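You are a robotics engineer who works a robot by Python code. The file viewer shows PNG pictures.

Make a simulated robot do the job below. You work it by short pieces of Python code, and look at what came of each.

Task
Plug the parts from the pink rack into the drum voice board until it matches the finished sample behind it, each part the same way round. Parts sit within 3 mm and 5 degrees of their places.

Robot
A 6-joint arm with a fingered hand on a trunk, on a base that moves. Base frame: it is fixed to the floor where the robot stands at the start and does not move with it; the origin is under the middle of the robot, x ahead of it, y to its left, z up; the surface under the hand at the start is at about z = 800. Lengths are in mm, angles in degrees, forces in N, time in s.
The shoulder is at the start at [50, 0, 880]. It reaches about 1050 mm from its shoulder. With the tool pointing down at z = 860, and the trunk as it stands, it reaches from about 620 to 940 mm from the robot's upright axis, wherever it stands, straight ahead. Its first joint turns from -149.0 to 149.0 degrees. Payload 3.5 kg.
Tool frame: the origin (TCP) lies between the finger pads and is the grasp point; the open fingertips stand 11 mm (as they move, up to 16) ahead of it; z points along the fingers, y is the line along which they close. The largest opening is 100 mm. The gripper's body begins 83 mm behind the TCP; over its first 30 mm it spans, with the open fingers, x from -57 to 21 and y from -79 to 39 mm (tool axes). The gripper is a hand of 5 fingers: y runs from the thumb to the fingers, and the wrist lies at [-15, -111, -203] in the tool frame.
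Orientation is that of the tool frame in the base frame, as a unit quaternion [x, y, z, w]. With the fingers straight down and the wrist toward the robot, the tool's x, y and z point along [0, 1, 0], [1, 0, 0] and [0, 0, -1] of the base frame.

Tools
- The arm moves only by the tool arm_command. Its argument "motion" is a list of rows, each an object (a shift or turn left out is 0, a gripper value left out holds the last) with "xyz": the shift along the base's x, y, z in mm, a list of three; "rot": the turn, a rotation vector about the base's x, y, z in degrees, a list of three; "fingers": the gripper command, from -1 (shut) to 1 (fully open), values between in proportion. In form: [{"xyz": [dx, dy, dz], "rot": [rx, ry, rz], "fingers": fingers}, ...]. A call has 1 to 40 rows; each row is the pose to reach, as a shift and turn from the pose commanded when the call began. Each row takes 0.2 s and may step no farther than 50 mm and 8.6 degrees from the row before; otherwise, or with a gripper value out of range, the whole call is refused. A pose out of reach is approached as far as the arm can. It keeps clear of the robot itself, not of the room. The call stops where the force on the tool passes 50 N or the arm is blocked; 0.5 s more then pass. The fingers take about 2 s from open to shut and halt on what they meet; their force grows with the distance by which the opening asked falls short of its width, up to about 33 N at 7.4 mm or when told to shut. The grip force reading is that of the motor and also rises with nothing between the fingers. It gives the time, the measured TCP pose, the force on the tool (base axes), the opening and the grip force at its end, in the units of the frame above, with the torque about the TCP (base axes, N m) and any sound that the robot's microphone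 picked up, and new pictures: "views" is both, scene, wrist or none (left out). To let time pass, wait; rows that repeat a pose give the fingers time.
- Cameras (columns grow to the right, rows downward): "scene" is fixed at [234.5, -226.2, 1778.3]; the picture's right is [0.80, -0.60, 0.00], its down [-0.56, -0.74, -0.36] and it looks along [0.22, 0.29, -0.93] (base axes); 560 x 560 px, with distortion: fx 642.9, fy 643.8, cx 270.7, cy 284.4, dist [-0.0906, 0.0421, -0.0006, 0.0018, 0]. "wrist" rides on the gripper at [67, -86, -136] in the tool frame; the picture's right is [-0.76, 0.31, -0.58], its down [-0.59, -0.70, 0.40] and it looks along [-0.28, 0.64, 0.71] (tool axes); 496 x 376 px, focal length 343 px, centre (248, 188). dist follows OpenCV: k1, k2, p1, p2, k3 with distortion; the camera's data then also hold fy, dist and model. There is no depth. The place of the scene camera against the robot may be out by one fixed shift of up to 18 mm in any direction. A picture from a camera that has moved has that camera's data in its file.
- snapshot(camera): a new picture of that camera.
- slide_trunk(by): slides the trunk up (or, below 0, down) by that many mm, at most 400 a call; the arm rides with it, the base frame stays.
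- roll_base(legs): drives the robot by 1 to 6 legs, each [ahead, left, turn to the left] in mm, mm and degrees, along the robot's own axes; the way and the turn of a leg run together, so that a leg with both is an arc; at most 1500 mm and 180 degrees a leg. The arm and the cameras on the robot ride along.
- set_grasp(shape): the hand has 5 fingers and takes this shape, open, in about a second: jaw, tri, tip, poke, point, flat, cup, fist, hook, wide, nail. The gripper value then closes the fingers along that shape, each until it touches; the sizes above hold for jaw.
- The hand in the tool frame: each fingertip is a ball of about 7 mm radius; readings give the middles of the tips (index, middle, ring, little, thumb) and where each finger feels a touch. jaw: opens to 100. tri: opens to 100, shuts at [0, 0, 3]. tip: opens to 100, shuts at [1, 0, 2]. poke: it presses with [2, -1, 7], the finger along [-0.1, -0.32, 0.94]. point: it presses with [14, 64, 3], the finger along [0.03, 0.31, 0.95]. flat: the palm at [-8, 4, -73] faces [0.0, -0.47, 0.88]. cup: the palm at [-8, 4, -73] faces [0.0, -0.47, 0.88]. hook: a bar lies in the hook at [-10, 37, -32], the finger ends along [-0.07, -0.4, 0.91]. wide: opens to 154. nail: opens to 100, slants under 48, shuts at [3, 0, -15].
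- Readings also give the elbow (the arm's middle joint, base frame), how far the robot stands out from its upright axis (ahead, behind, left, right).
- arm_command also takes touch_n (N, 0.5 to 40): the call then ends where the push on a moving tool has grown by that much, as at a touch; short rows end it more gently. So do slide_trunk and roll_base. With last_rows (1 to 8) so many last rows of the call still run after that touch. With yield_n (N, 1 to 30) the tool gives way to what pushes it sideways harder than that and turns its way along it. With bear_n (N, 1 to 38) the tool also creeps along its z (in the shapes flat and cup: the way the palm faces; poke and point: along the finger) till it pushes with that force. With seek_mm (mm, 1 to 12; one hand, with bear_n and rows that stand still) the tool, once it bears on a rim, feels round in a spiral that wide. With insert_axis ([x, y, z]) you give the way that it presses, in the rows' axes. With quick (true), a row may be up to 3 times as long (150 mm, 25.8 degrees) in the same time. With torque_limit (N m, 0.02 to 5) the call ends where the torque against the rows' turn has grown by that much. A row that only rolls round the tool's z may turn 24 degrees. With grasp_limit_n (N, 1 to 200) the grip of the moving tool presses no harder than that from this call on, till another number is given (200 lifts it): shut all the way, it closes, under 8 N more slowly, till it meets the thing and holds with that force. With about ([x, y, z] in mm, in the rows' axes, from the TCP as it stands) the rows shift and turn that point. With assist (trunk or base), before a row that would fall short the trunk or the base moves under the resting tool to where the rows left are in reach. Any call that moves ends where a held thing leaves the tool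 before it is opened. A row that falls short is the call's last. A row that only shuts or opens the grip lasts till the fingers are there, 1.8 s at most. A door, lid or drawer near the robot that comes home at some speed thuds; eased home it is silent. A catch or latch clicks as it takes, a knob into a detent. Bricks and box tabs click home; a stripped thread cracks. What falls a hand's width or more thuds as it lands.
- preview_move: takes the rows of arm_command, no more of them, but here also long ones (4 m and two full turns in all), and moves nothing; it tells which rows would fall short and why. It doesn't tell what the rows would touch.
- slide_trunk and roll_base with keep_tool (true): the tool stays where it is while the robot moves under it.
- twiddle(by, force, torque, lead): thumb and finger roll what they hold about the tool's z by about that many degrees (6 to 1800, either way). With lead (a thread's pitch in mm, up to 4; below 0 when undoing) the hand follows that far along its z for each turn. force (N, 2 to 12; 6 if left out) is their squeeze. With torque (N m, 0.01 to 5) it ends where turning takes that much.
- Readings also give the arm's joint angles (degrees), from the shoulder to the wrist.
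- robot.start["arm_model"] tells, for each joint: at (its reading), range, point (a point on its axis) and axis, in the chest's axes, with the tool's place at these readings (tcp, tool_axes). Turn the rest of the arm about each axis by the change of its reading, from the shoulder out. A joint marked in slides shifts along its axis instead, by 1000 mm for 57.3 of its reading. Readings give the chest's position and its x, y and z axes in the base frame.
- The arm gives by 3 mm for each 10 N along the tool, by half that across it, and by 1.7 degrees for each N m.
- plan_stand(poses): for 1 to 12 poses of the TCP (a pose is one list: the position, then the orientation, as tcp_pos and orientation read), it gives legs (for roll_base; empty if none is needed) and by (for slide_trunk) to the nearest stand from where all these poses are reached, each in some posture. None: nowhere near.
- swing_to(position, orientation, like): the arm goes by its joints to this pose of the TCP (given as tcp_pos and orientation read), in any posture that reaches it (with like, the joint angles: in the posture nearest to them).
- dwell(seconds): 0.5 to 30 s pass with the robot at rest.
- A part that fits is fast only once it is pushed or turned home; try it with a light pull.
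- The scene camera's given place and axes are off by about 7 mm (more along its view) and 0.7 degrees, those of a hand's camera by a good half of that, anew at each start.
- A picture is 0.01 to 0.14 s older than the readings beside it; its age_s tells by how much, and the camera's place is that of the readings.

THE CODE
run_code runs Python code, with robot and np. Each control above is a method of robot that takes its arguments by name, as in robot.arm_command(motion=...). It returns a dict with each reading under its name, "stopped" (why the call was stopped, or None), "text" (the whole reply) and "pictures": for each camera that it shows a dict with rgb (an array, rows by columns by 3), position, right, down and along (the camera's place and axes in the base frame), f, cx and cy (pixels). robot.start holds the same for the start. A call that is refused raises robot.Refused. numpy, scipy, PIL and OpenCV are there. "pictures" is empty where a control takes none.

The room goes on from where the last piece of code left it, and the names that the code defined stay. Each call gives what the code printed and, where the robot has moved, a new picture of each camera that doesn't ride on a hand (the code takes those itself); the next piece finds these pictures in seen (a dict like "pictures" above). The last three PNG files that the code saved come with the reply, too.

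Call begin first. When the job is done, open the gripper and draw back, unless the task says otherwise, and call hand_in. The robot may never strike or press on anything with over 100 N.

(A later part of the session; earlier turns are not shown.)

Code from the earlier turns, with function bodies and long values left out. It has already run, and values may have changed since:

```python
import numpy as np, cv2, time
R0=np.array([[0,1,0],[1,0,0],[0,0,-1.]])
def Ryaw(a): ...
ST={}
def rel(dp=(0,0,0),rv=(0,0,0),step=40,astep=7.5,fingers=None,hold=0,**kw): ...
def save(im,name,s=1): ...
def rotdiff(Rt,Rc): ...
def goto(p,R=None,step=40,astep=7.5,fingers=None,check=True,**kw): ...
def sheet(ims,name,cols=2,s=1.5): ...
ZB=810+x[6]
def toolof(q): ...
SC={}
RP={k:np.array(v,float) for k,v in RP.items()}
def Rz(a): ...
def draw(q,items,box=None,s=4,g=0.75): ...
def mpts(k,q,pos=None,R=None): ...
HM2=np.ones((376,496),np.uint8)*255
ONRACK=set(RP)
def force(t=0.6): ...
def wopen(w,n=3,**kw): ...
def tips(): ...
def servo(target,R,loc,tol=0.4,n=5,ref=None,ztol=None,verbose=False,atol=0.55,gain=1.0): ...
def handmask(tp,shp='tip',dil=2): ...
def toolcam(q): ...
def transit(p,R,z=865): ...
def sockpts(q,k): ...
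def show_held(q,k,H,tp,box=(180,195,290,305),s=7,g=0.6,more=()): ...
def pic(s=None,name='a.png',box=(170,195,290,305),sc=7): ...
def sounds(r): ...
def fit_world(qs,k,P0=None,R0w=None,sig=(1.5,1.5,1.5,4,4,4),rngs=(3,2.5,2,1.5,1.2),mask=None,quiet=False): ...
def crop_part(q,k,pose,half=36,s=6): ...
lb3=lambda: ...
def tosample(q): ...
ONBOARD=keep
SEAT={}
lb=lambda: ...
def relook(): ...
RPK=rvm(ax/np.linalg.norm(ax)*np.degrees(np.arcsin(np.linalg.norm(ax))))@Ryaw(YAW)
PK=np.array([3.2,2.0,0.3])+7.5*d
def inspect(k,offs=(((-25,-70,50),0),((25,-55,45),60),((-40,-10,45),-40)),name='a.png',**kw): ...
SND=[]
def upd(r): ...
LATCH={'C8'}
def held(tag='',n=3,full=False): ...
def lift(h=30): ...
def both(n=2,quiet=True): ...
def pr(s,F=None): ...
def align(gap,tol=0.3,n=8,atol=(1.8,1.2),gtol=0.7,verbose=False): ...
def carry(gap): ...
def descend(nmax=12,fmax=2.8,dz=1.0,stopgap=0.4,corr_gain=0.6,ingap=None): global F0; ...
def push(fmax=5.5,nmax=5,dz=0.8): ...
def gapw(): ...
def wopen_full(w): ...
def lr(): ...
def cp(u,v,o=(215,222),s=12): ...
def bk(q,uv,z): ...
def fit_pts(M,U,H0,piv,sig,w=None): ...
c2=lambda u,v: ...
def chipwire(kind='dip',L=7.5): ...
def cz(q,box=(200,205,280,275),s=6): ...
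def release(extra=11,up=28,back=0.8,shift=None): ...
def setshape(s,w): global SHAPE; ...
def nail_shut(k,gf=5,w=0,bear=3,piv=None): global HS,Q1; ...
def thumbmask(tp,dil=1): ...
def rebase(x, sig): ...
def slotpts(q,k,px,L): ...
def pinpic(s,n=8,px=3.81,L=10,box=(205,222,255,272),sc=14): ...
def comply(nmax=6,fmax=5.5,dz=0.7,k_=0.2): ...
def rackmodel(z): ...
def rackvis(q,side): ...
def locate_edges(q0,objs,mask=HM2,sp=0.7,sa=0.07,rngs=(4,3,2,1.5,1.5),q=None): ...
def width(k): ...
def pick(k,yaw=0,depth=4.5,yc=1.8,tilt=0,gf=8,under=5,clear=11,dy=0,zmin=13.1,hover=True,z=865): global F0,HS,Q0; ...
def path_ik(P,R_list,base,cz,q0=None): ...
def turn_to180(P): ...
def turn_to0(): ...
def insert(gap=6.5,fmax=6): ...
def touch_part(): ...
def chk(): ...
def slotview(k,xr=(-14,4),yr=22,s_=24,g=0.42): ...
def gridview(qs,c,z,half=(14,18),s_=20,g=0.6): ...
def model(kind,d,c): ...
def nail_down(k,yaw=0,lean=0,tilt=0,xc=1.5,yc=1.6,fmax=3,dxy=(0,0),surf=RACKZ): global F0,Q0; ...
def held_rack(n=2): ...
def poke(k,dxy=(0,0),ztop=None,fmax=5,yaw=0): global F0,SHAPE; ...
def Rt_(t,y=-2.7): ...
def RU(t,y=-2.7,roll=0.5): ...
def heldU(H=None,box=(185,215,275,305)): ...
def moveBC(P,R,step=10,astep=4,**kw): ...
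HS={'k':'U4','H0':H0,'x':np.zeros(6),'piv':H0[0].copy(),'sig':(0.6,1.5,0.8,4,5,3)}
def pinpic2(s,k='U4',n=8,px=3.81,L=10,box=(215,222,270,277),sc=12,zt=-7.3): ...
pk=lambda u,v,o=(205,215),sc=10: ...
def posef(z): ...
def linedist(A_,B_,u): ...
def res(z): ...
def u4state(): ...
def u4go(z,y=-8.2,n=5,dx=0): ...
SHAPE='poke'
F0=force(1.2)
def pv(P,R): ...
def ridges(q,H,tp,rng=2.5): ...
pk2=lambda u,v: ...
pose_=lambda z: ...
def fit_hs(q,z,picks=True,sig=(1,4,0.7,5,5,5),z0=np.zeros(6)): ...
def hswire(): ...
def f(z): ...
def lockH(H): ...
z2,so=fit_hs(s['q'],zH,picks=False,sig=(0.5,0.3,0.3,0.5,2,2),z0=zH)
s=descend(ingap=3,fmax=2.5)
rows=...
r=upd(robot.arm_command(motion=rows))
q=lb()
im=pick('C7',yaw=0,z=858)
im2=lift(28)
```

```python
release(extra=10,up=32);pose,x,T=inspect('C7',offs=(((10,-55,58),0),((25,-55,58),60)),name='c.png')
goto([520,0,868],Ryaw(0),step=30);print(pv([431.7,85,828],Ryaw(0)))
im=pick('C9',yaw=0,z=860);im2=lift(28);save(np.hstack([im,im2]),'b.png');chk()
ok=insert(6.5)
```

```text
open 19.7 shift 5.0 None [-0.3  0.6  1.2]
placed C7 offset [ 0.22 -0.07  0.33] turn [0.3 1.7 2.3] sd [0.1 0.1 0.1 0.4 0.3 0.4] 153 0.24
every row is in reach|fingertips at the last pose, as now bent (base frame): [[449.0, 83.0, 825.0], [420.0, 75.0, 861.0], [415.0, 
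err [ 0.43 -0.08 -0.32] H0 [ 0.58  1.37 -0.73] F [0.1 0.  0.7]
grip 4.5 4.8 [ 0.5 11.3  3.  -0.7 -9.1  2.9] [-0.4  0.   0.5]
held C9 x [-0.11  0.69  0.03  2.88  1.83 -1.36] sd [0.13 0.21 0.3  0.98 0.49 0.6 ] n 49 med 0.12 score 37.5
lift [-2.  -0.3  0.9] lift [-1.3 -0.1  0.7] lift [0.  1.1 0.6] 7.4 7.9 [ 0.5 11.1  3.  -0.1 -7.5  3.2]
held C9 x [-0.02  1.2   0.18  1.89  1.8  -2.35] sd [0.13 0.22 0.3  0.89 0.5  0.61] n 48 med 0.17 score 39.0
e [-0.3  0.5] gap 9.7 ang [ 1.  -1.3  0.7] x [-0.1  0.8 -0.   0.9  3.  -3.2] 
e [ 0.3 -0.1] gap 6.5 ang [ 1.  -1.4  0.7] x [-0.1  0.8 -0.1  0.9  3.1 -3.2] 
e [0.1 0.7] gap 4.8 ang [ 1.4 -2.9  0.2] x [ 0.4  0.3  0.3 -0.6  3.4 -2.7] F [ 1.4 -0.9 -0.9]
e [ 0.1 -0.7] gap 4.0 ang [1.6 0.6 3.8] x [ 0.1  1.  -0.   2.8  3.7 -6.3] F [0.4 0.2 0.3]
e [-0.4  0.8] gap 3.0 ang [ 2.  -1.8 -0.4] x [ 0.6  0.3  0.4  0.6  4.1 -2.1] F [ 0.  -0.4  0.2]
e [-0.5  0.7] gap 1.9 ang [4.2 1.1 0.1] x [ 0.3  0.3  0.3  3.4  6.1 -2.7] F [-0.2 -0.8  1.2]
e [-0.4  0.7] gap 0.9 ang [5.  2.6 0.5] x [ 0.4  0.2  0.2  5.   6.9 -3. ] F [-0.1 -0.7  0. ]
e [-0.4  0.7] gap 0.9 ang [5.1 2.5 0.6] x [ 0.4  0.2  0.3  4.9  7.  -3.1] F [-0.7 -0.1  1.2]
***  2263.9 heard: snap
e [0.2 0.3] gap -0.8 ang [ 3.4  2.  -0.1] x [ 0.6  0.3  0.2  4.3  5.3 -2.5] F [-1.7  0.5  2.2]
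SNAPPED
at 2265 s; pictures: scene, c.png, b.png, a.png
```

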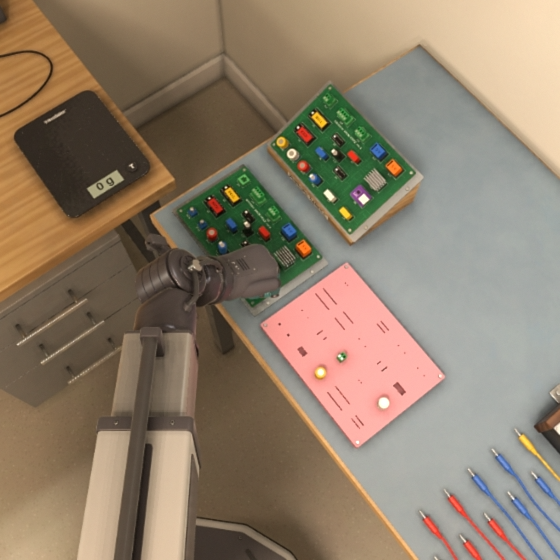

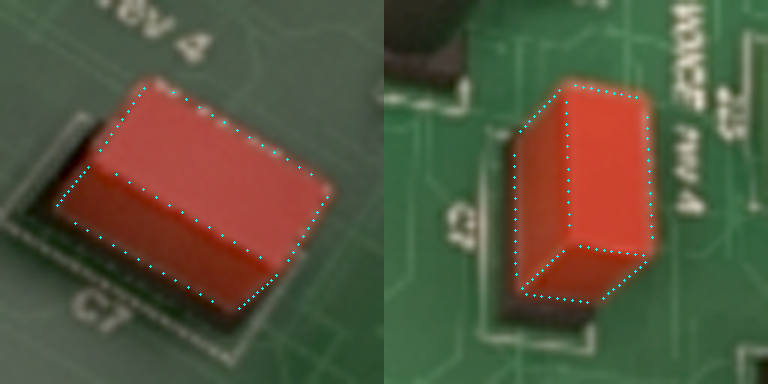

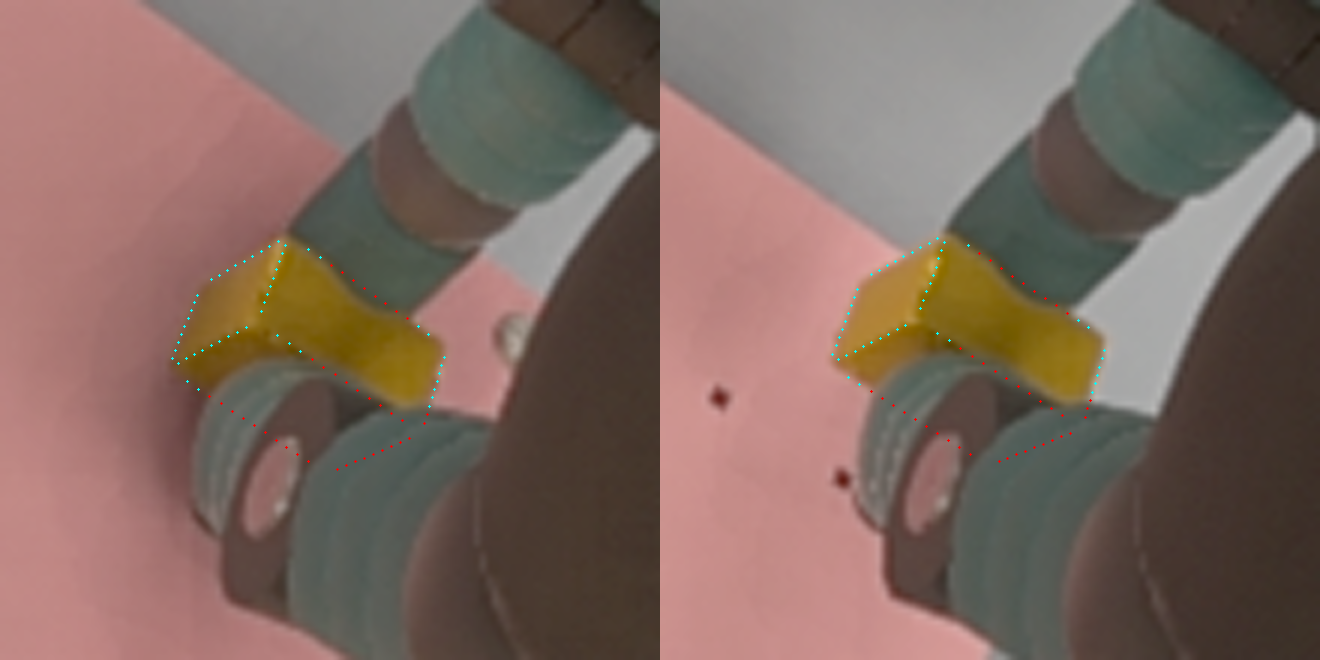

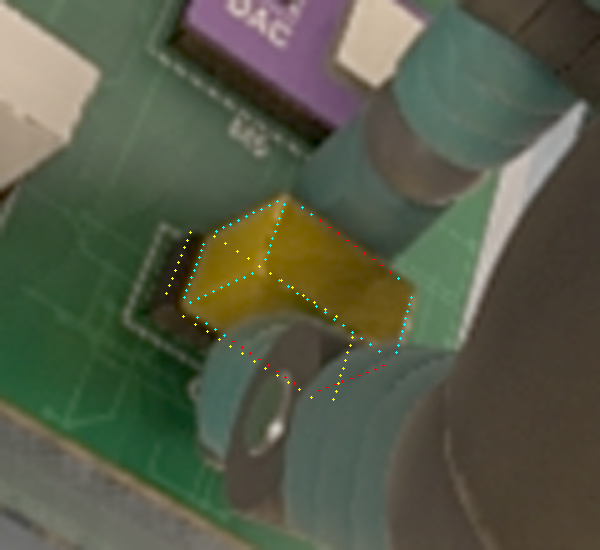

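```python
release(extra=10,up=32);pose,x,T=inspect('C9',offs=(((10,-40,58),0),((25,-55,58),60)),name='c.png')
goto([560,-60,900],Ryaw(0),step=30)
r=upd(robot.roll_base(legs=[[-140,105,0]]));print(r['text'])
for k in('RV18','J13','RV19'): print(k,pv(np.r_[RP[k][:2],823],Ryaw(0)),'\n   ',pv(np.r_[SC[k],830],Ryaw(0)))
```

```text
open 21.5 shift 1.1 None [ 0.3 -0.7 -0.1]
placed C9 offset [ 0.2  -0.01  0.22] turn [-0.1  1.5  0.6] sd [0.1 0.  0.1 0.4 0.3 0.4] 152 0.3
time_s: 2278.6
tcp_pos: [417.2, 41.0, 897.8]
orientation: [0.707, 0.707, 0.001, 0.001]
wrist_force: [0.1, -0.2, 0.2]
moment: [0.01, -0.01, 0.0]
gripper_width: 18.2
gripper_force: 0.1
shape: tip
fingertips: [[0.0, 17.3, 3.6], [-9.2, -12.0, -31.9], [-23.3, -16.8, -40.7], [-33.0, -16.6, -48.6], [0.3, -18.2, 2.9]]
joint angles: [-30.7, 78.4, 0.0, 4.0, -24.4, -48.1, 42.2]
elbow: [220.7, -24.9, 1120.6]
trunk travel left (down, up): [-707.0, 3.0]
robot x, y, heading: [-206.2, -250.4, 0.0]
stands out: [666.0, 313.0, 375.0, 310.0]
chest position: [-207.2, -249.4, 1212.2]
chest axes: [[1.0, 0.0, 0.0002], [0.0, 1.0, -0.0007], [-0.0002, 0.0007, 1.0]]
RV18 every row is in reach|fingertips at the last pose, as now bent (base frame): [[445.0, -90.0, 821.0], [416.0, -99.0, 856.0], [411.0 
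    every row is in reach|fingertips at the last pose, as now bent (base frame): [[449.0, 252.0, 828.0], [420.0, 243.0, 863.0], [415.0
J13 every row is in reach|fingertips at the last pose, as now bent (base frame): [[487.0, -91.0, 821.0], [458.0, -100.0, 856.0], [453. 
    every row is in reach|fingertips at the last pose, as now bent (base frame): [[553.0, 249.0, 828.0], [524.0, 240.0, 863.0], [519.0
RV19 every row is in reach|fingertips at the last pose, as now bent (base frame): [[484.0, -182.0, 821.0], [455.0, -191.0, 856.0], [450 
    every row is in reach|fingertips at the last pose, as now bent (base frame): [[449.0, 223.0, 828.0], [420.0, 214.0, 863.0], [415.0
at 2279 s; pictures: scene, c.png
```

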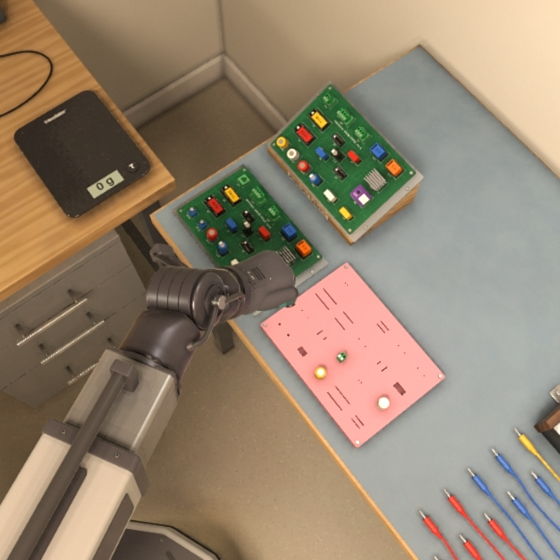

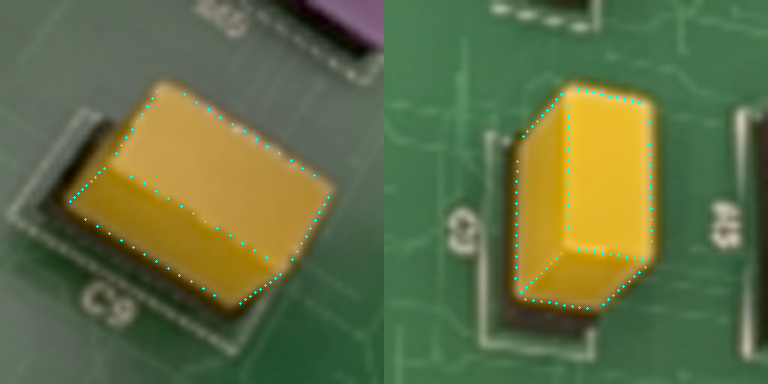

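```python
wopen(27,4);qs=[]
for p,a in(([470,-175,862],0),([480,-195,850],0),([470,-200,850],45)):
    goto(p,Ryaw(a),step=30);qs.append(lr());print(qs[-1]['info'])
mk=HM2&handmask(tips(),SHAPE,4)
pose,x=fit_world(qs,'RV19',np.array([473.4,-182.8,825.7]),Rz(0),sig=(3,3,0.3,0.01,0.01,0.01),rngs=(7,5,4,3,2,1.5,1.2),mask=mk)
sheet([crop_part(q,'RV19',pose,32,6) for q in qs],'a.png',3,1);print(pose[0])
save(draw(qs[0],[(mpts(k,qs[0])[0],(0,255,255)) for k in ONRACK],(0,0,330,376),3),'b.png')
```

```text
{'d': array([-0.19,  0.13,  0.24,  0.01,  0.01,  0.  ]), 'n': 160, 'med': 0.17, 'sd': array([0.15, 0.21, 0.32])}
{'d': array([-0.46,  0.23, -0.11,  0.  ,  0.01,  0.02]), 'n': 145, 'med': 0.26, 'sd': array([0.16, 0.22, 0.26])}
{'d': array([-0.89, -0.16,  0.37, -0.02,  0.03,  0.03]), 'n': 230, 'med': 0.22, 'sd': array([0.17, 0.21, 0.25])}
placed RV19 offset [ 1.08 -1.13 -0.  ] turn [-0.  0. -0.] sd [0.1 0.  0.2 0.  0.  0. ] 88 0.31
[ 474.48 -183.93  825.7 ]
at 2286 s; pictures: scene, a.png, b.png
```

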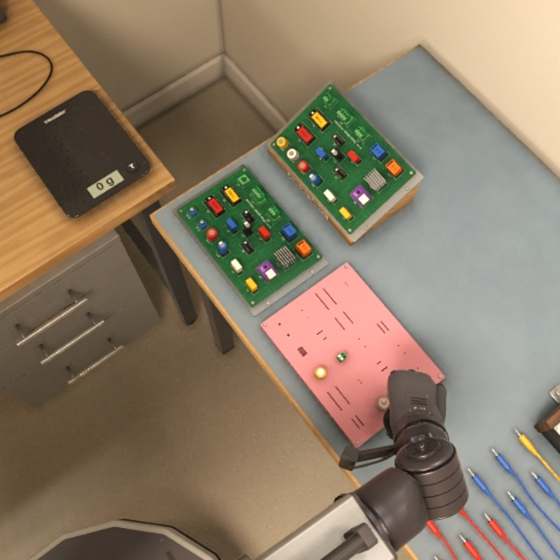

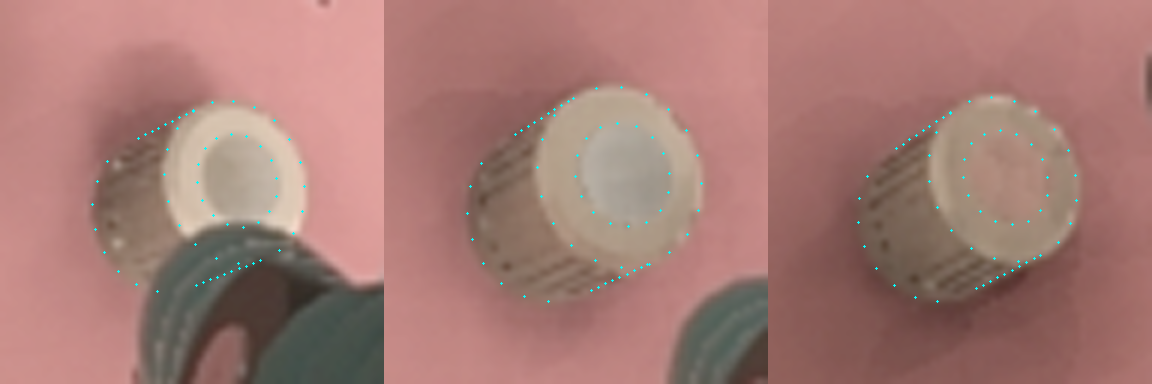

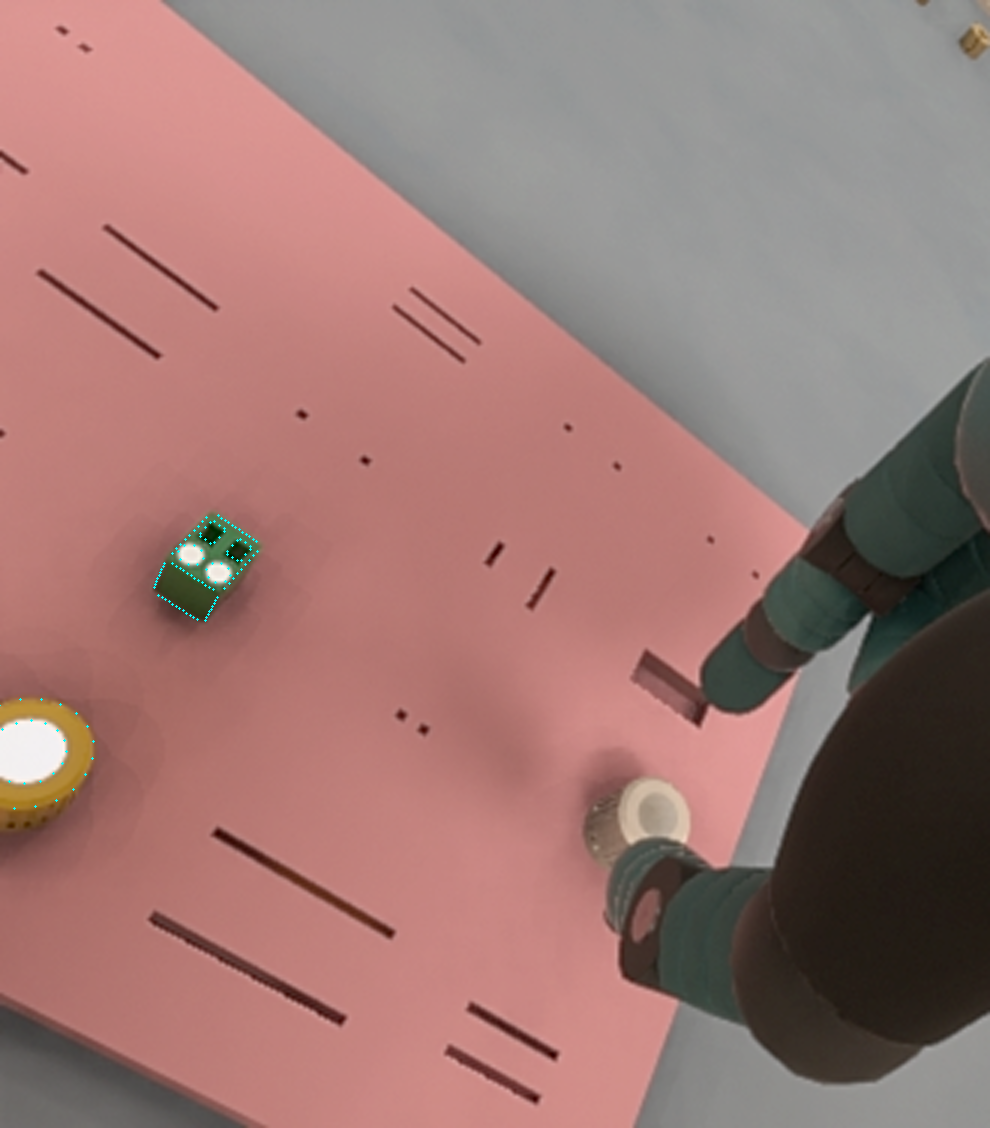

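```python
RP['RV19']=np.r_[pose[0],0.0];ONRACK.add('RV19')
im=pick('RV19',yaw=0,z=850);im2=lift(28);save(np.hstack([im,im2]),'b.png');chk()
s=carry(10);pic(sc=6)
```

```text
err [-0.07  0.37  0.12] H0 [ 0.14  1.88 -1.37] F [-0.5 -0.5  0.3]
grip 19.4 8.2 [  2.2  13.    2.8   1.2 -12.6   1.4] [0.  0.8 0.4]
held RV19 x [ 0.25  0.29 -0.12 -1.01  2.36 -0.  ] sd [0.16 0.24 0.32 0.98 0.73 0.01] n 38 med 0.14 score 30.8
lift [-0.4  0.2  0.8] lift [-0.1  0.6 -0.6] lift [-0.6  0.3  0.6] 19.4 8.0 [  2.2  13.    2.8   1.2 -12.6   1.4]
held RV19 x [ 0.32  0.19 -0.14  0.06  2.47 -0.  ] sd [0.14 0.21 0.32 0.78 0.59 0.01] n 41 med 0.17 score 32.6
e [-0.   0.3] gap 12.4 ang [ 0.2 -0.8  0. ] x [ 0.3  0.2 -0.2 -0.5  2.7 -0. ] 
e [0.6 1.1] gap 11.5 ang [ 2.5 -1.3  0. ] x [ 0.3  0.1 -0.2 -0.8  3.2 -0. ]
at 2321 s; pictures: scene, b.png, a.png
```

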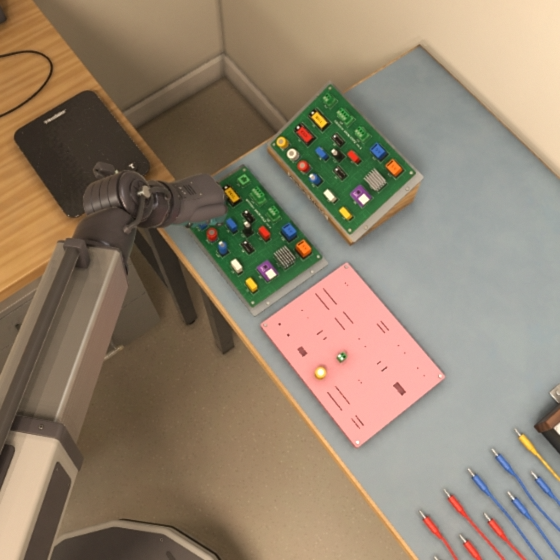

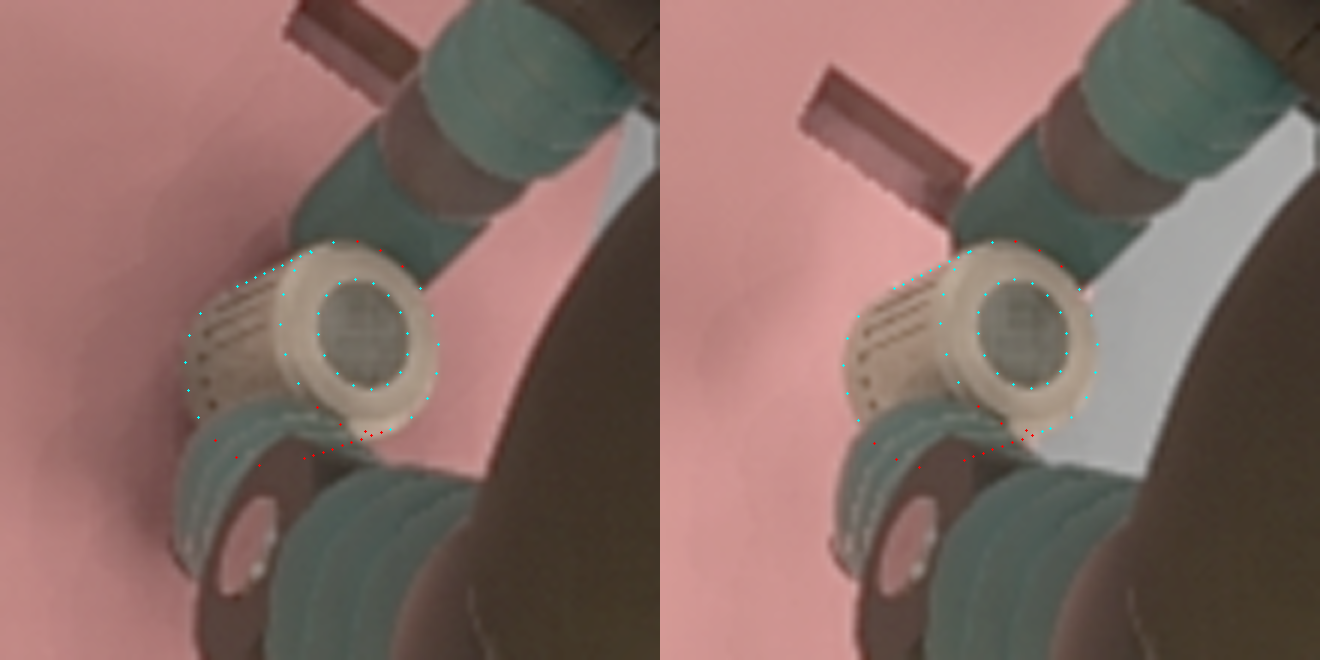

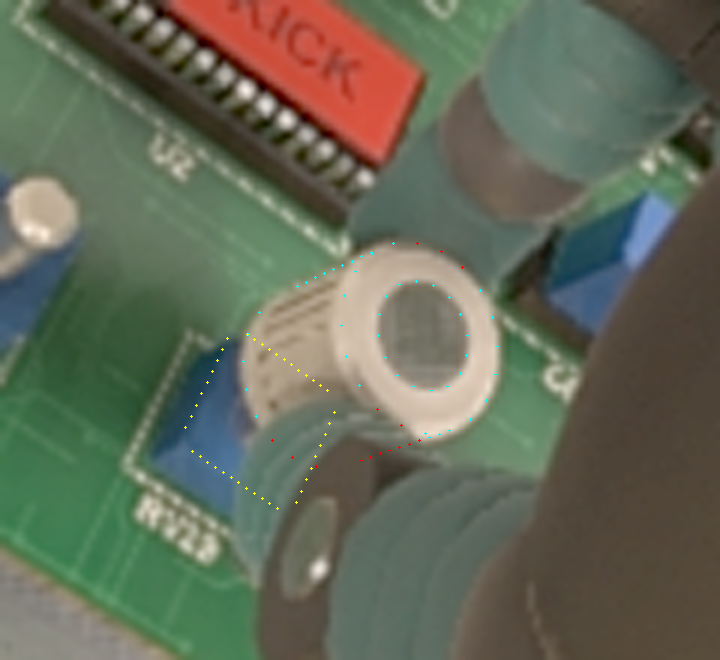

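```python
print(force(1.0)-F0,ST['r'].get('touch'),ST['r']['joint angles'],HS['s']['q']['info'])
rel((0,0,2));s=align(12.5,verbose=True,n=5);print(force(1.0)-F0,rotdiff(ST['R'],R0),HS['s']['q']['info'])
```

```text
[ 0.  -0.4  0.3] [[0.8, 8.5, 2.3], None, None, None, [1.3, -7.2, 3.1]] [-43.8, 76.0, 0.0, 11.4, -32.6, -51.8, 58.6] {'d': array([-0.46,  0.33, -0.53, -0.  , -0.01,  0.01]), 'n': 46, 'med': 0.07}
e [0.9 1.3] gap 13.1 ang [ 2.5 -2.   0. ] x [ 0.3  0.2 -0.2 -1.5  3.3 -0. ] 
e [-1.2 -0.7] gap 11.9 ang [-2.1  2.4  0. ] x [ 0.   0.  -0.1  1.1  0.5  0. ] 
e [-0.6 -0.5] gap 12.8 ang [-2.6  1.6  0. ] x [ 0.2  0.2 -0.1  2.2 -1.6  0. ] 
e [-0.3  0. ] gap 12.7 ang [-0.5 -0.2  0. ] x [ 0.1  0.2 -0.1  2.1 -1.5  0. ] 
[-0.6  0.3  1.8] [ 1.54 -2.35  0.  ] {'d': array([-0.42,  0.67, -0.61, -0.  ,  0.  , -0.04]), 'n': 48, 'med': 0.07}
at 2327 s; pictures: scene
```

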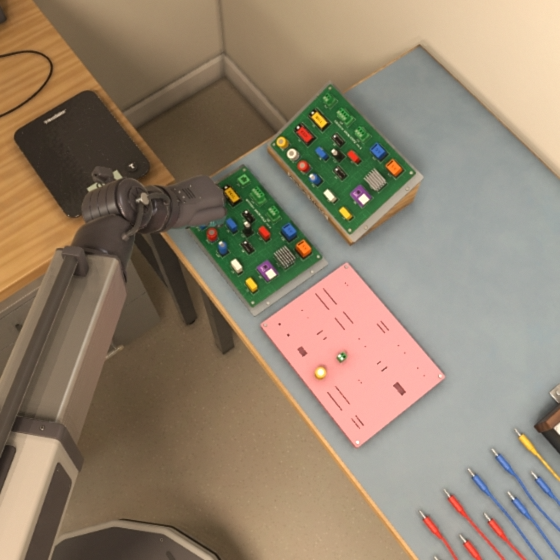

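```python
rebase([0.2,0.2,-0.13,0.4,0.8,0],(0.4,0.6,0.3,0.4,0.4,0.01))
n0=len(SND);s=align(11,verbose=True,n=5);s=descend(nmax=16,ingap=7)
if len(SND)==n0 and s['gap']<2.2: comply(7,6,0.8)
pic(sc=5);ok=any('snap' in l for t,l in SND[n0:]);print(ok)
if ok: LATCH.add('RV19')
```

```text
e [-0.3  0.6] gap 12.9 ang [ 2.1 -1.9  0. ] x [ 0.1  1.7 -0.2 -0.1  0.3  0. ] 
e [-0.3 -0.7] gap 10.5 ang [ 0.3 -0.   0. ] x [-0.2  1.6 -0.   0.2 -0.1  0. ] 
e [0.5 0.4] gap 11.1 ang [ 0.4 -0.1  0. ] x [-0.1  1.7 -0.1  0.1 -0.   0. ] 
e [-0.  -0.1] gap 10.8 ang [ 0.5 -0.1  0. ] x [-0.1  1.7 -0.1  0.1  0.   0. ] 
e [ 0.3 -0.1] gap 10.7 ang [ 0.4 -0.2  0. ] x [ 0.   2.   0.   0.1 -0.1  0. ] F [ 1.1 -0.6 -0.6]
e [0.2 0.1] gap 9.4 ang [ 0.4 -0.3  0. ] x [-0.1  1.6 -0.1  0.   0.   0. ] F [ 0.5 -0.7  0.4]
e [-0.4 -0.5] gap 8.3 ang [ 0.4 -0.2  0. ] x [-0.2  1.6 -0.1  0.1 -0.1  0. ] F [ 1.2 -0.1 -0.1]
e [0.2 0.1] gap 7.0 ang [ 0.4 -0.2  0. ] x [ 0.2  2.  -0.1  0.   0.   0. ] F [0.9 0.5 0.7]
e [0.3 0.3] gap 5.9 ang [ 0.3 -0.2  0. ] x [ 0.2  2.  -0.1  0.  -0.2 -0. ] F [ 0.8  0.1 -0.1]
e [0.4 0.5] gap 5.7 ang [ 0.3 -0.2  0. ] x [ 0.2  2.1 -0.1  0.  -0.3 -0. ] F [ 0.3 -0.4  0. ]
e [0.6 0.4] gap 4.4 ang [ 0.2 -0.1  0. ] x [ 0.1  2.1 -0.   0.1 -0.3 -0. ] F [ 1.3 -0.6  1. ]
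e [0.7 0.5] gap 3.4 ang [ 0.3 -0.1  0. ] x [-0.   2.2 -0.   0.1 -0.1  0. ] F [ 0.4 -1.   0.8]
e [ 0.4 -0.1] gap 2.3 ang [ 0.4 -0.3  0. ] x [-0.1  2.2 -0.2 -0.1 -0.  -0. ] F [ 2.  -0.8 -0.3]
e [ 0.4 -0.1] gap 1.8 ang [ 0.4 -0.3  0. ] x [ 0.2  2.2 -0.1 -0.1 -0.  -0. ] F [ 2.6 -0.4 -0.1]
e [ 0.6 -0.1] gap 0.7 ang [ 0.2 -0.1  0. ] x [ 0.1  2.3 -0.2  0.  -0.2 -0. ] F [ 1.  -1.5  0.9]
e [ 0.5 -0. ] gap 0.7 ang [ 0.2 -0.1  0. ] x [-0.3  2.5 -0.3 -0.  -0.3 -0. ] F [ 2.5 -1.6  0.5]
e [ 0.8 -0.3] gap 0.1 ang [ 0.2 -0.2  0. ] x [-0.4  3.3 -0.4  0.  -0.2 -0. ] F [ 3.4 -1.8  2. ]
e [ 1.  -0.3] gap -1.3 ang [ 0.2 -0.2  0. ] x [-0.4  3.1 -0.4  0.1 -0.3 -0. ] F [ 2.4 -1.1  1.4]
***  2357.9 heard: snap
e [ 1.8 -1. ] gap -2.5 ang [ 0.8 -0.3  0. ] x [-0.2  3.2 -0.4  0.   0.3  0. ] F [ 2.7 -0.6  3.5]
True
at 2358 s; pictures: scene, a.png
```

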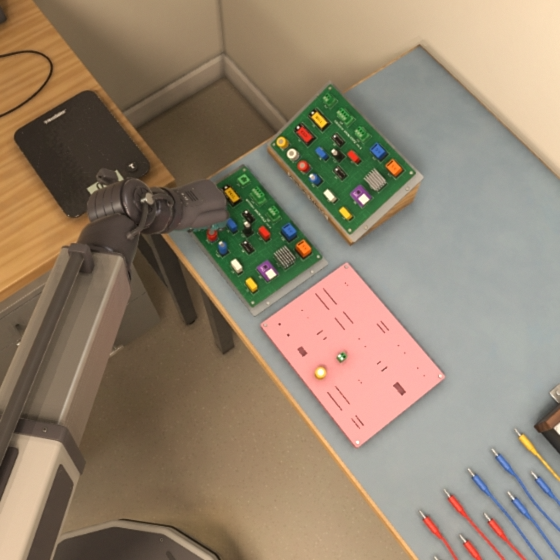

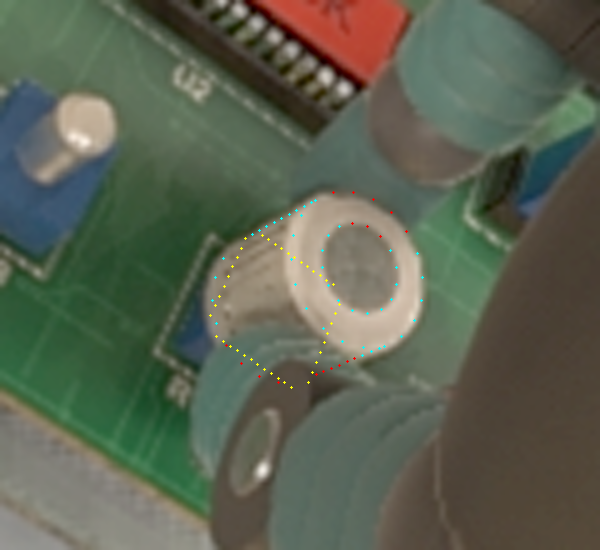

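```python
release(extra=10,up=32,back=1.2,shift=1.5);pose,x,T=inspect('RV19',offs=(((10,-45,58),0),((25,-55,58),60),((-10,-45,58),30)),name='c.png',sig=(1.5,1.5,1.5,4,4,0.01))
goto([450,60,872],Ryaw(0),step=30)
im=pick('RV18',yaw=0,z=860);im2=lift(28);save(np.hstack([im,im2]),'b.png');chk()
```

```text
open 27.1 shift 1.5 None [ 1.1  0.  -0.1]
placed RV19 offset [-0.03  0.06  0.11] turn [ 0.1  1.1 -0. ] sd [0.1 0.  0.1 0.4 0.4 0. ] 171 0.39
err [ 0.36 -0.14  0.21] H0 [ 0.63  1.44 -1.29] F [-0.2  1.3  0. ]
grip 19.5 7.5 [  1.3  12.    3.7  -0.4 -12.9   1.8] [0.1 1.2 0.2]
held RV18 x [ 0.47 -0.1  -0.05  3.75  2.6  -0.  ] sd [0.15 0.22 0.32 0.89 0.69 0.01] n 39 med 0.2 score 27.6
lift [-0.4  1.   0. ] lift [-0.9  1.7  0.3] lift [-0.5  1.4  0.9] 19.5 8.2 [  1.3  12.    3.7  -0.4 -12.9   1.8]
held RV18 x [ 0.39 -0.06  0.02  3.79  2.02 -0.  ] sd [0.14 0.2  0.31 0.78 0.58 0.01] n 38 med 0.13 score 32.6
at 2390 s; pictures: scene, c.png, b.png
```

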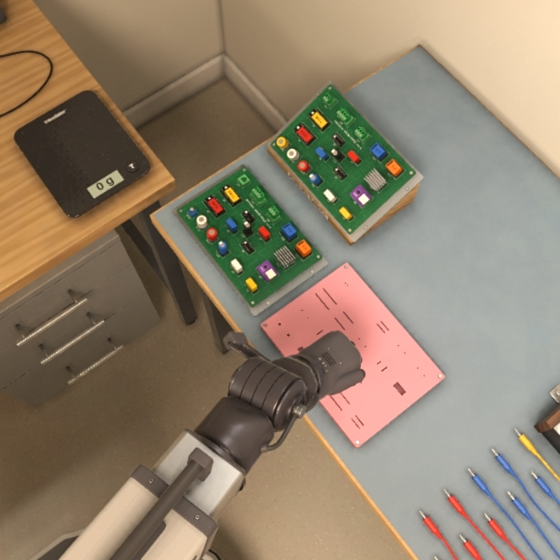

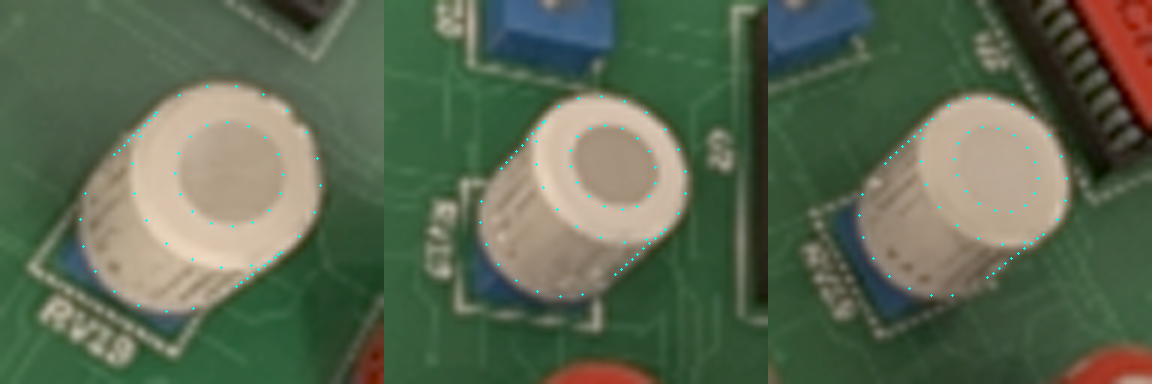

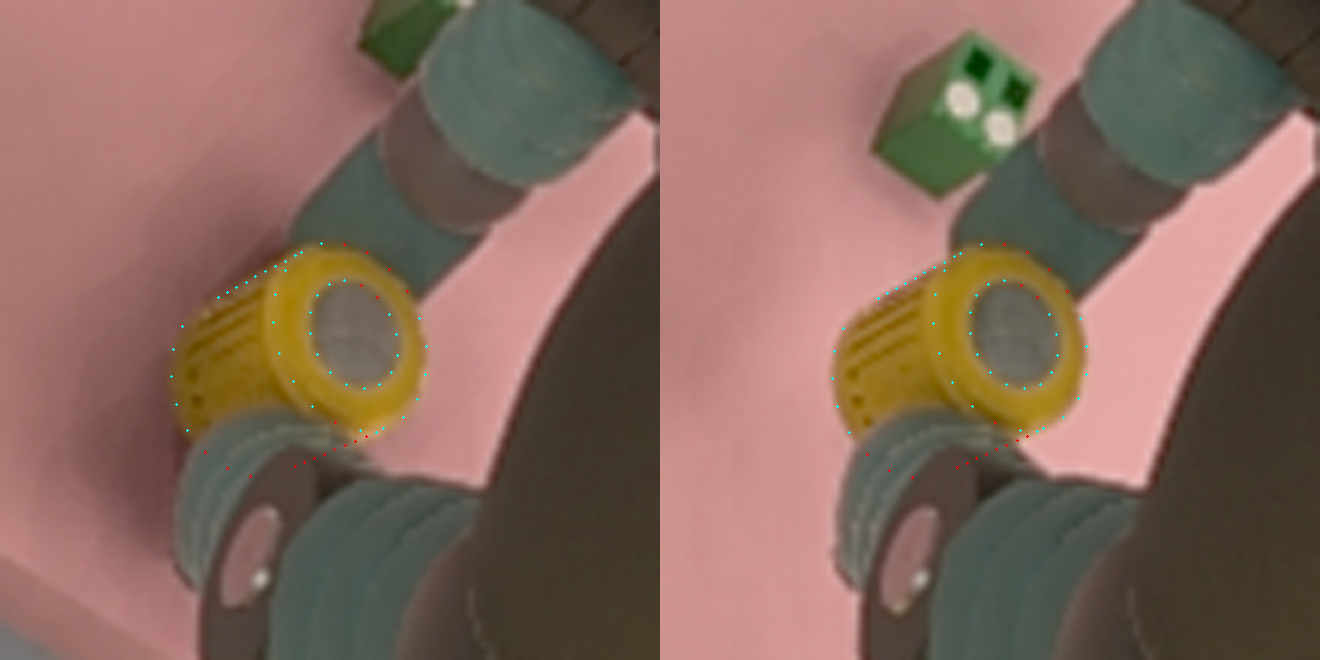

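```python
rebase([0.35,-0.08,0,3.2,1.3,0],(0.4,0.7,0.4,0.8,0.6,0.01))
n0=len(SND);s=carry(11);s=descend(nmax=16,ingap=7)
if len(SND)==n0 and s['gap']<2.2: comply(7,6,0.8)
pic(sc=5);ok=any('snap' in l for t,l in SND[n0:]);print(ok)
if ok: LATCH.add('RV18')
```

```text
e [-0.  -0.6] gap 13.4 ang [-0.8 -0.7  0. ] x [ 0.6  2.7 -0.2 -0.  -0.2 -0. ] 
e [-0.2 -0.1] gap 11.1 ang [-0.7 -0.5  0. ] x [ 0.6  2.  -0.   0.1 -0.1 -0. ] 
e [ 0.8 -0.3] gap 10.5 ang [-0.8 -0.5  0. ] x [ 0.7  3.2 -0.2  0.1 -0.3 -0. ] F [-0.3 -0.7  0.5]
e [-0.8 -0.2] gap 9.3 ang [-0.8 -0.6  0. ] x [ 0.6  2.   0.2  0.  -0.1 -0. ] F [-0.1 -0.2 -0.6]
e [-1.3  0.3] gap 8.7 ang [-1.2 -0.2  0. ] x [ 0.6  1.9  0.   0.4 -0.6 -0. ] F [-0.8 -0.2  0. ]
e [ 1.1 -0.3] gap 7.1 ang [-0.8 -0.3  0. ] x [ 0.6  3.1 -0.2  0.4 -0.2 -0. ] F [ 0.1 -0.4  1.2]
e [ 1.3 -0.2] gap 5.8 ang [-1.  -0.5  0. ] x [ 0.5  3.1 -0.1  0.2 -0.4 -0. ] F [ 0.6 -0.1 -0.4]
e [ 1.  -0.7] gap 5.6 ang [-0.9 -0.4  0. ] x [ 0.6  3.1 -0.3  0.4 -0.3 -0. ] F [-0.3 -0.1  0. ]
e [ 0.5 -0.3] gap 4.4 ang [-0.8 -0.8  0. ] x [ 0.4  4.1 -0.2 -0.1 -0.2  0. ] F [ 0.8 -1.   1.3]
e [ 0.  -0.1] gap 2.7 ang [-1.3 -0.3  0. ] x [ 0.6  3.1  0.2  0.4 -0.6 -0. ] F [ 0.9 -1.3  0.6]
e [ 0.7 -0.7] gap 2.8 ang [-0.9 -0.8  0. ] x [ 0.2  3.7 -0.5 -0.1 -0.2  0. ] F [ 1.7 -0.1  0.9]
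e [ 0.3 -0.1] gap 2.2 ang [-0.8 -0.4  0. ] x [ 0.2  3.7 -0.2  0.3 -0.2  0. ] F [ 2.4 -0.6  0.7]
e [ 0.7 -0.1] gap 1.9 ang [-0.6 -0.4  0. ] x [-0.1  4.  -0.4  0.2  0.1  0. ] F [ 1.1 -0.5  0.1]
e [-0.4  0.1] gap -0.2 ang [-0.6 -0.7  0. ] x [-0.2  2.6 -0.2 -0.1 -0.   0. ] F [ 1.9 -1.   1.7]
e [-0.5 -0.2] gap -1.4 ang [-0.6 -0.9  0. ] x [ 0.1  2.5 -0.1 -0.2  0.   0. ] F [1.6 0.  2.1]
e [ 0.7 -0.8] gap -1.4 ang [-1.  -0.5  0. ] x [-0.3  3.3 -0.3  0.2 -0.4 -0. ] F [ 1.7 -0.4  1.8]
e [ 1.1 -1.1] gap -2.2 ang [-0.9 -0.2  0. ] x [-0.5  3.7 -0.5  0.4 -0.2 -0. ] F [ 1.7 -0.5  0.7]
False
at 2435 s; pictures: scene, a.png
```

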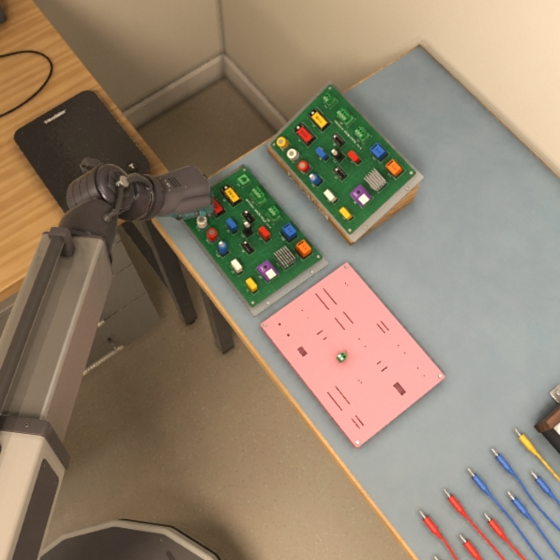

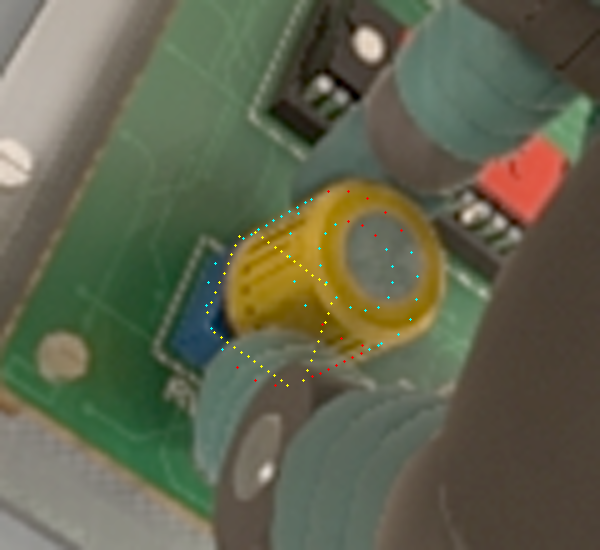

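```python
release(extra=10,up=34,back=0.5,shift=1.5)
goto(np.r_[SC['RV18'],ZB]+[10,-45,60],Ryaw(0),step=25);q1=lb();goto(np.r_[SC['RV18'],ZB]+[25,-55,60],Ryaw(60),step=25);q2=lb()
best=[]
for dz in(0,2,4):
    best.append(fit_world([q1,q2],'RV18',np.r_[SC['RV18'],ZB+22.4+dz],sig=(1.5,1.5,2.5,4,4,0.01)))
sheet([crop_part(q,'RV18',b[0],32,6) for b in best for q in(q1,q2)],'a.png',2,1)
```

```text
open 26.7 shift 1.5 None [0.5 0.  0.5]
placed RV18 offset [ 0.09  0.08 -0.17] turn [0.  1.8 0. ] sd [0.1 0.1 0.1 0.4 0.4 0. ] 120 0.3
placed RV18 offset [ 0.1   0.09 -2.15] turn [-0.   1.9  0. ] sd [0.1 0.1 0.1 0.4 0.4 0. ] 119 0.27
placed RV18 offset [-0.17  0.13 -0.18] turn [-0.1 -1.5  0. ] sd [0.1 0.1 0.3 0.6 0.6 0. ] 69 0.41
at 2448 s; pictures: scene, a.png
```

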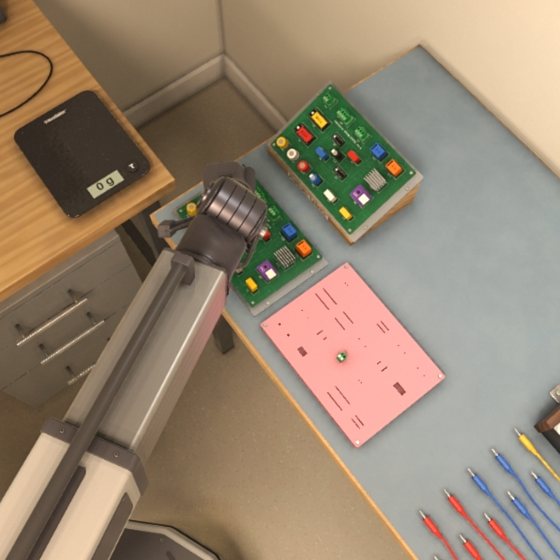

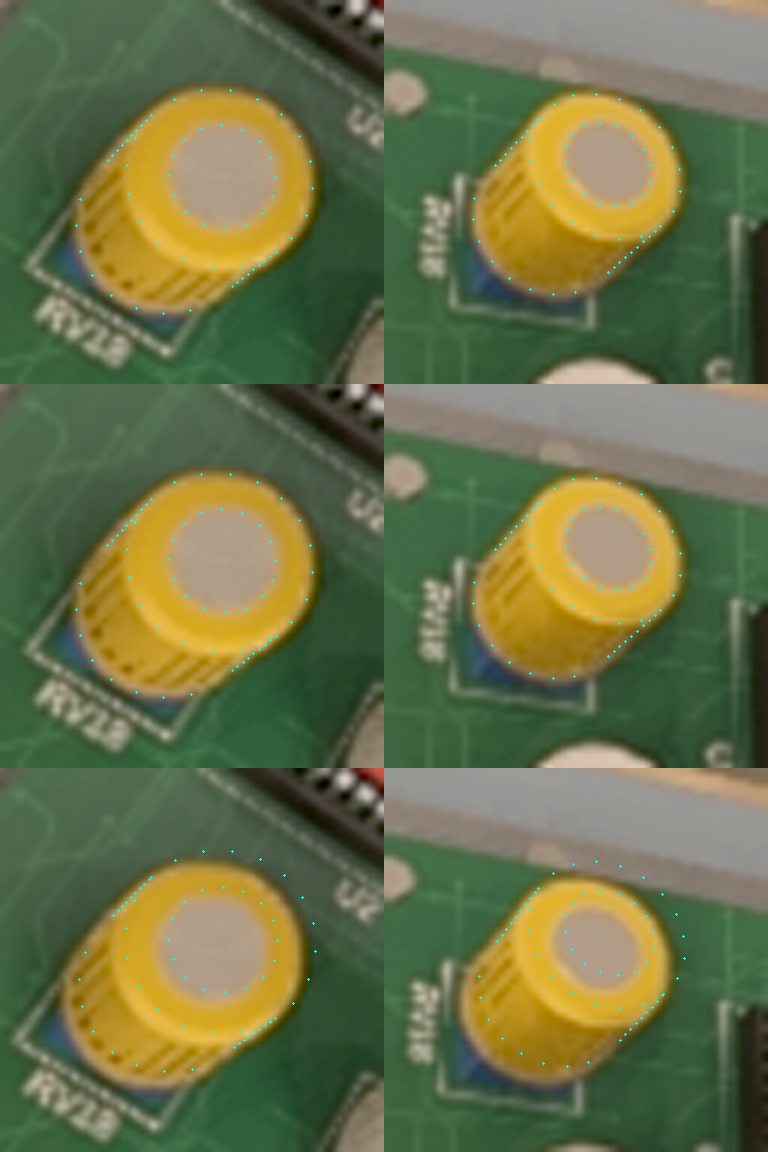

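```python
def poke(k,dxy=(0,0),ztop=None,fmax=6,yaw=0):
    global F0,SHAPE
    n0=len(SND);Rg=Rz(yaw)@RPK;c=np.r_[SC[k]+dxy,ZB+SEAT[k] if ztop is None else ztop]
    if SHAPE!='poke':
        goto([ST['p'][0],ST['p'][1],max(ST['p'][2],872)]);upd(robot.set_grasp(shape='poke'));SHAPE='poke'
    transit(c+[0,0,14]-Rg@PK,Rg,z=870)
    q=servo(c+[0,0,4],Rg,lb,ref=PK,tol=0.6,n=3,atol=2);F0=force(1.2)
    for i in range(14):
        tw,Rt=toolof(q);e=(c-(tw+Rt@PK))[:2]
        rel(np.r_[np.clip(0.4*e,-0.4,0.4),-0.9]);F=force(0.7)-F0;t=ST['r'].get('touch');q=lb();tw,Rt=toolof(q)
        if t: print(tw+Rt@PK-c,F,t)
        if F[2]>fmax or len(SND)>n0: break
    rel((0,0,25),step=8);ok=any('snap' in l for t,l in SND[n0:])
    if ok: LATCH.add(k)
    return ok
goto(np.r_[SC['RV18'],ZB]+[10,-30,62],Ryaw(0),step=25)
print(poke('RV18',(-1,0)))
```

```text
***  2468.4 heard: snap
[-0.81  0.42 -0.21] [ 0.7 -1.3  2.5] [[1.1, 3.5, 7.3], None, None, None, None]
True
at 2471 s; pictures: scene
```

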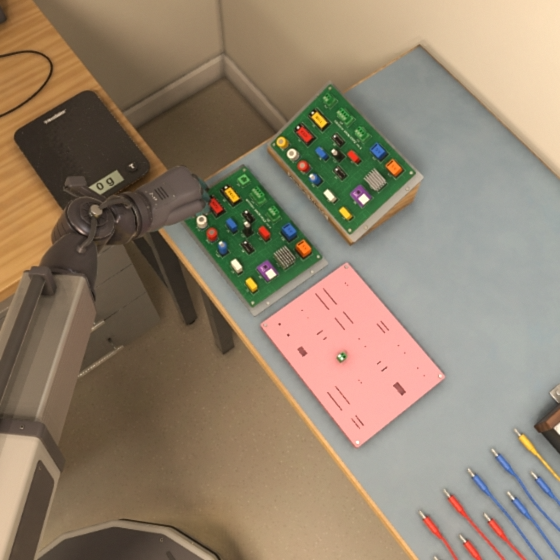

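```python
goto([ST['p'][0]+10,ST['p'][1]-20,878],Ryaw(0),step=25);setshape('tip',23)
goto([470,40,872],Ryaw(0),step=30)
im=pick('J13',yaw=0,z=860);xg=HS['x'].copy();im2=lift(28);save(np.hstack([im,im2]),'b.png');chk();print(xg,HS['x'])
```

```text
err [-0.01  0.42  0.05] H0 [ 0.07  1.81 -0.25] F [ 0.8 -0.2 -0.5]
grip 13.5 8.1 [ 1.3 12.9  2.4 -0.5 -9.2  1.7] [ 1.2  0.  -0.3]
held J13 x [-0.09  0.74 -0.14  2.95  2.41 -2.11] sd [0.14 0.22 0.31 1.22 0.55 0.87] n 58 med 0.27 score 34.9
lift [ 0.5 -0.6 -1.8] lift [ 0.5 -0.3 -0.6] lift [ 0.5  0.2 -1.2] 14.7 7.8 [ 0.4 11.6  3.3  0.1 -9.6  2.6]
held J13 x [-0.01  0.13 -0.01 -1.08 -0.28 -1.87] sd [0.14 0.22 0.31 1.15 0.61 0.88] n 49 med 0.17 score 35.8
[-0.09  0.74 -0.14  2.95  2.41 -2.11] [-0.01  0.13 -0.01 -1.08 -0.28 -1.87]
at 2494 s; pictures: scene, b.png
```

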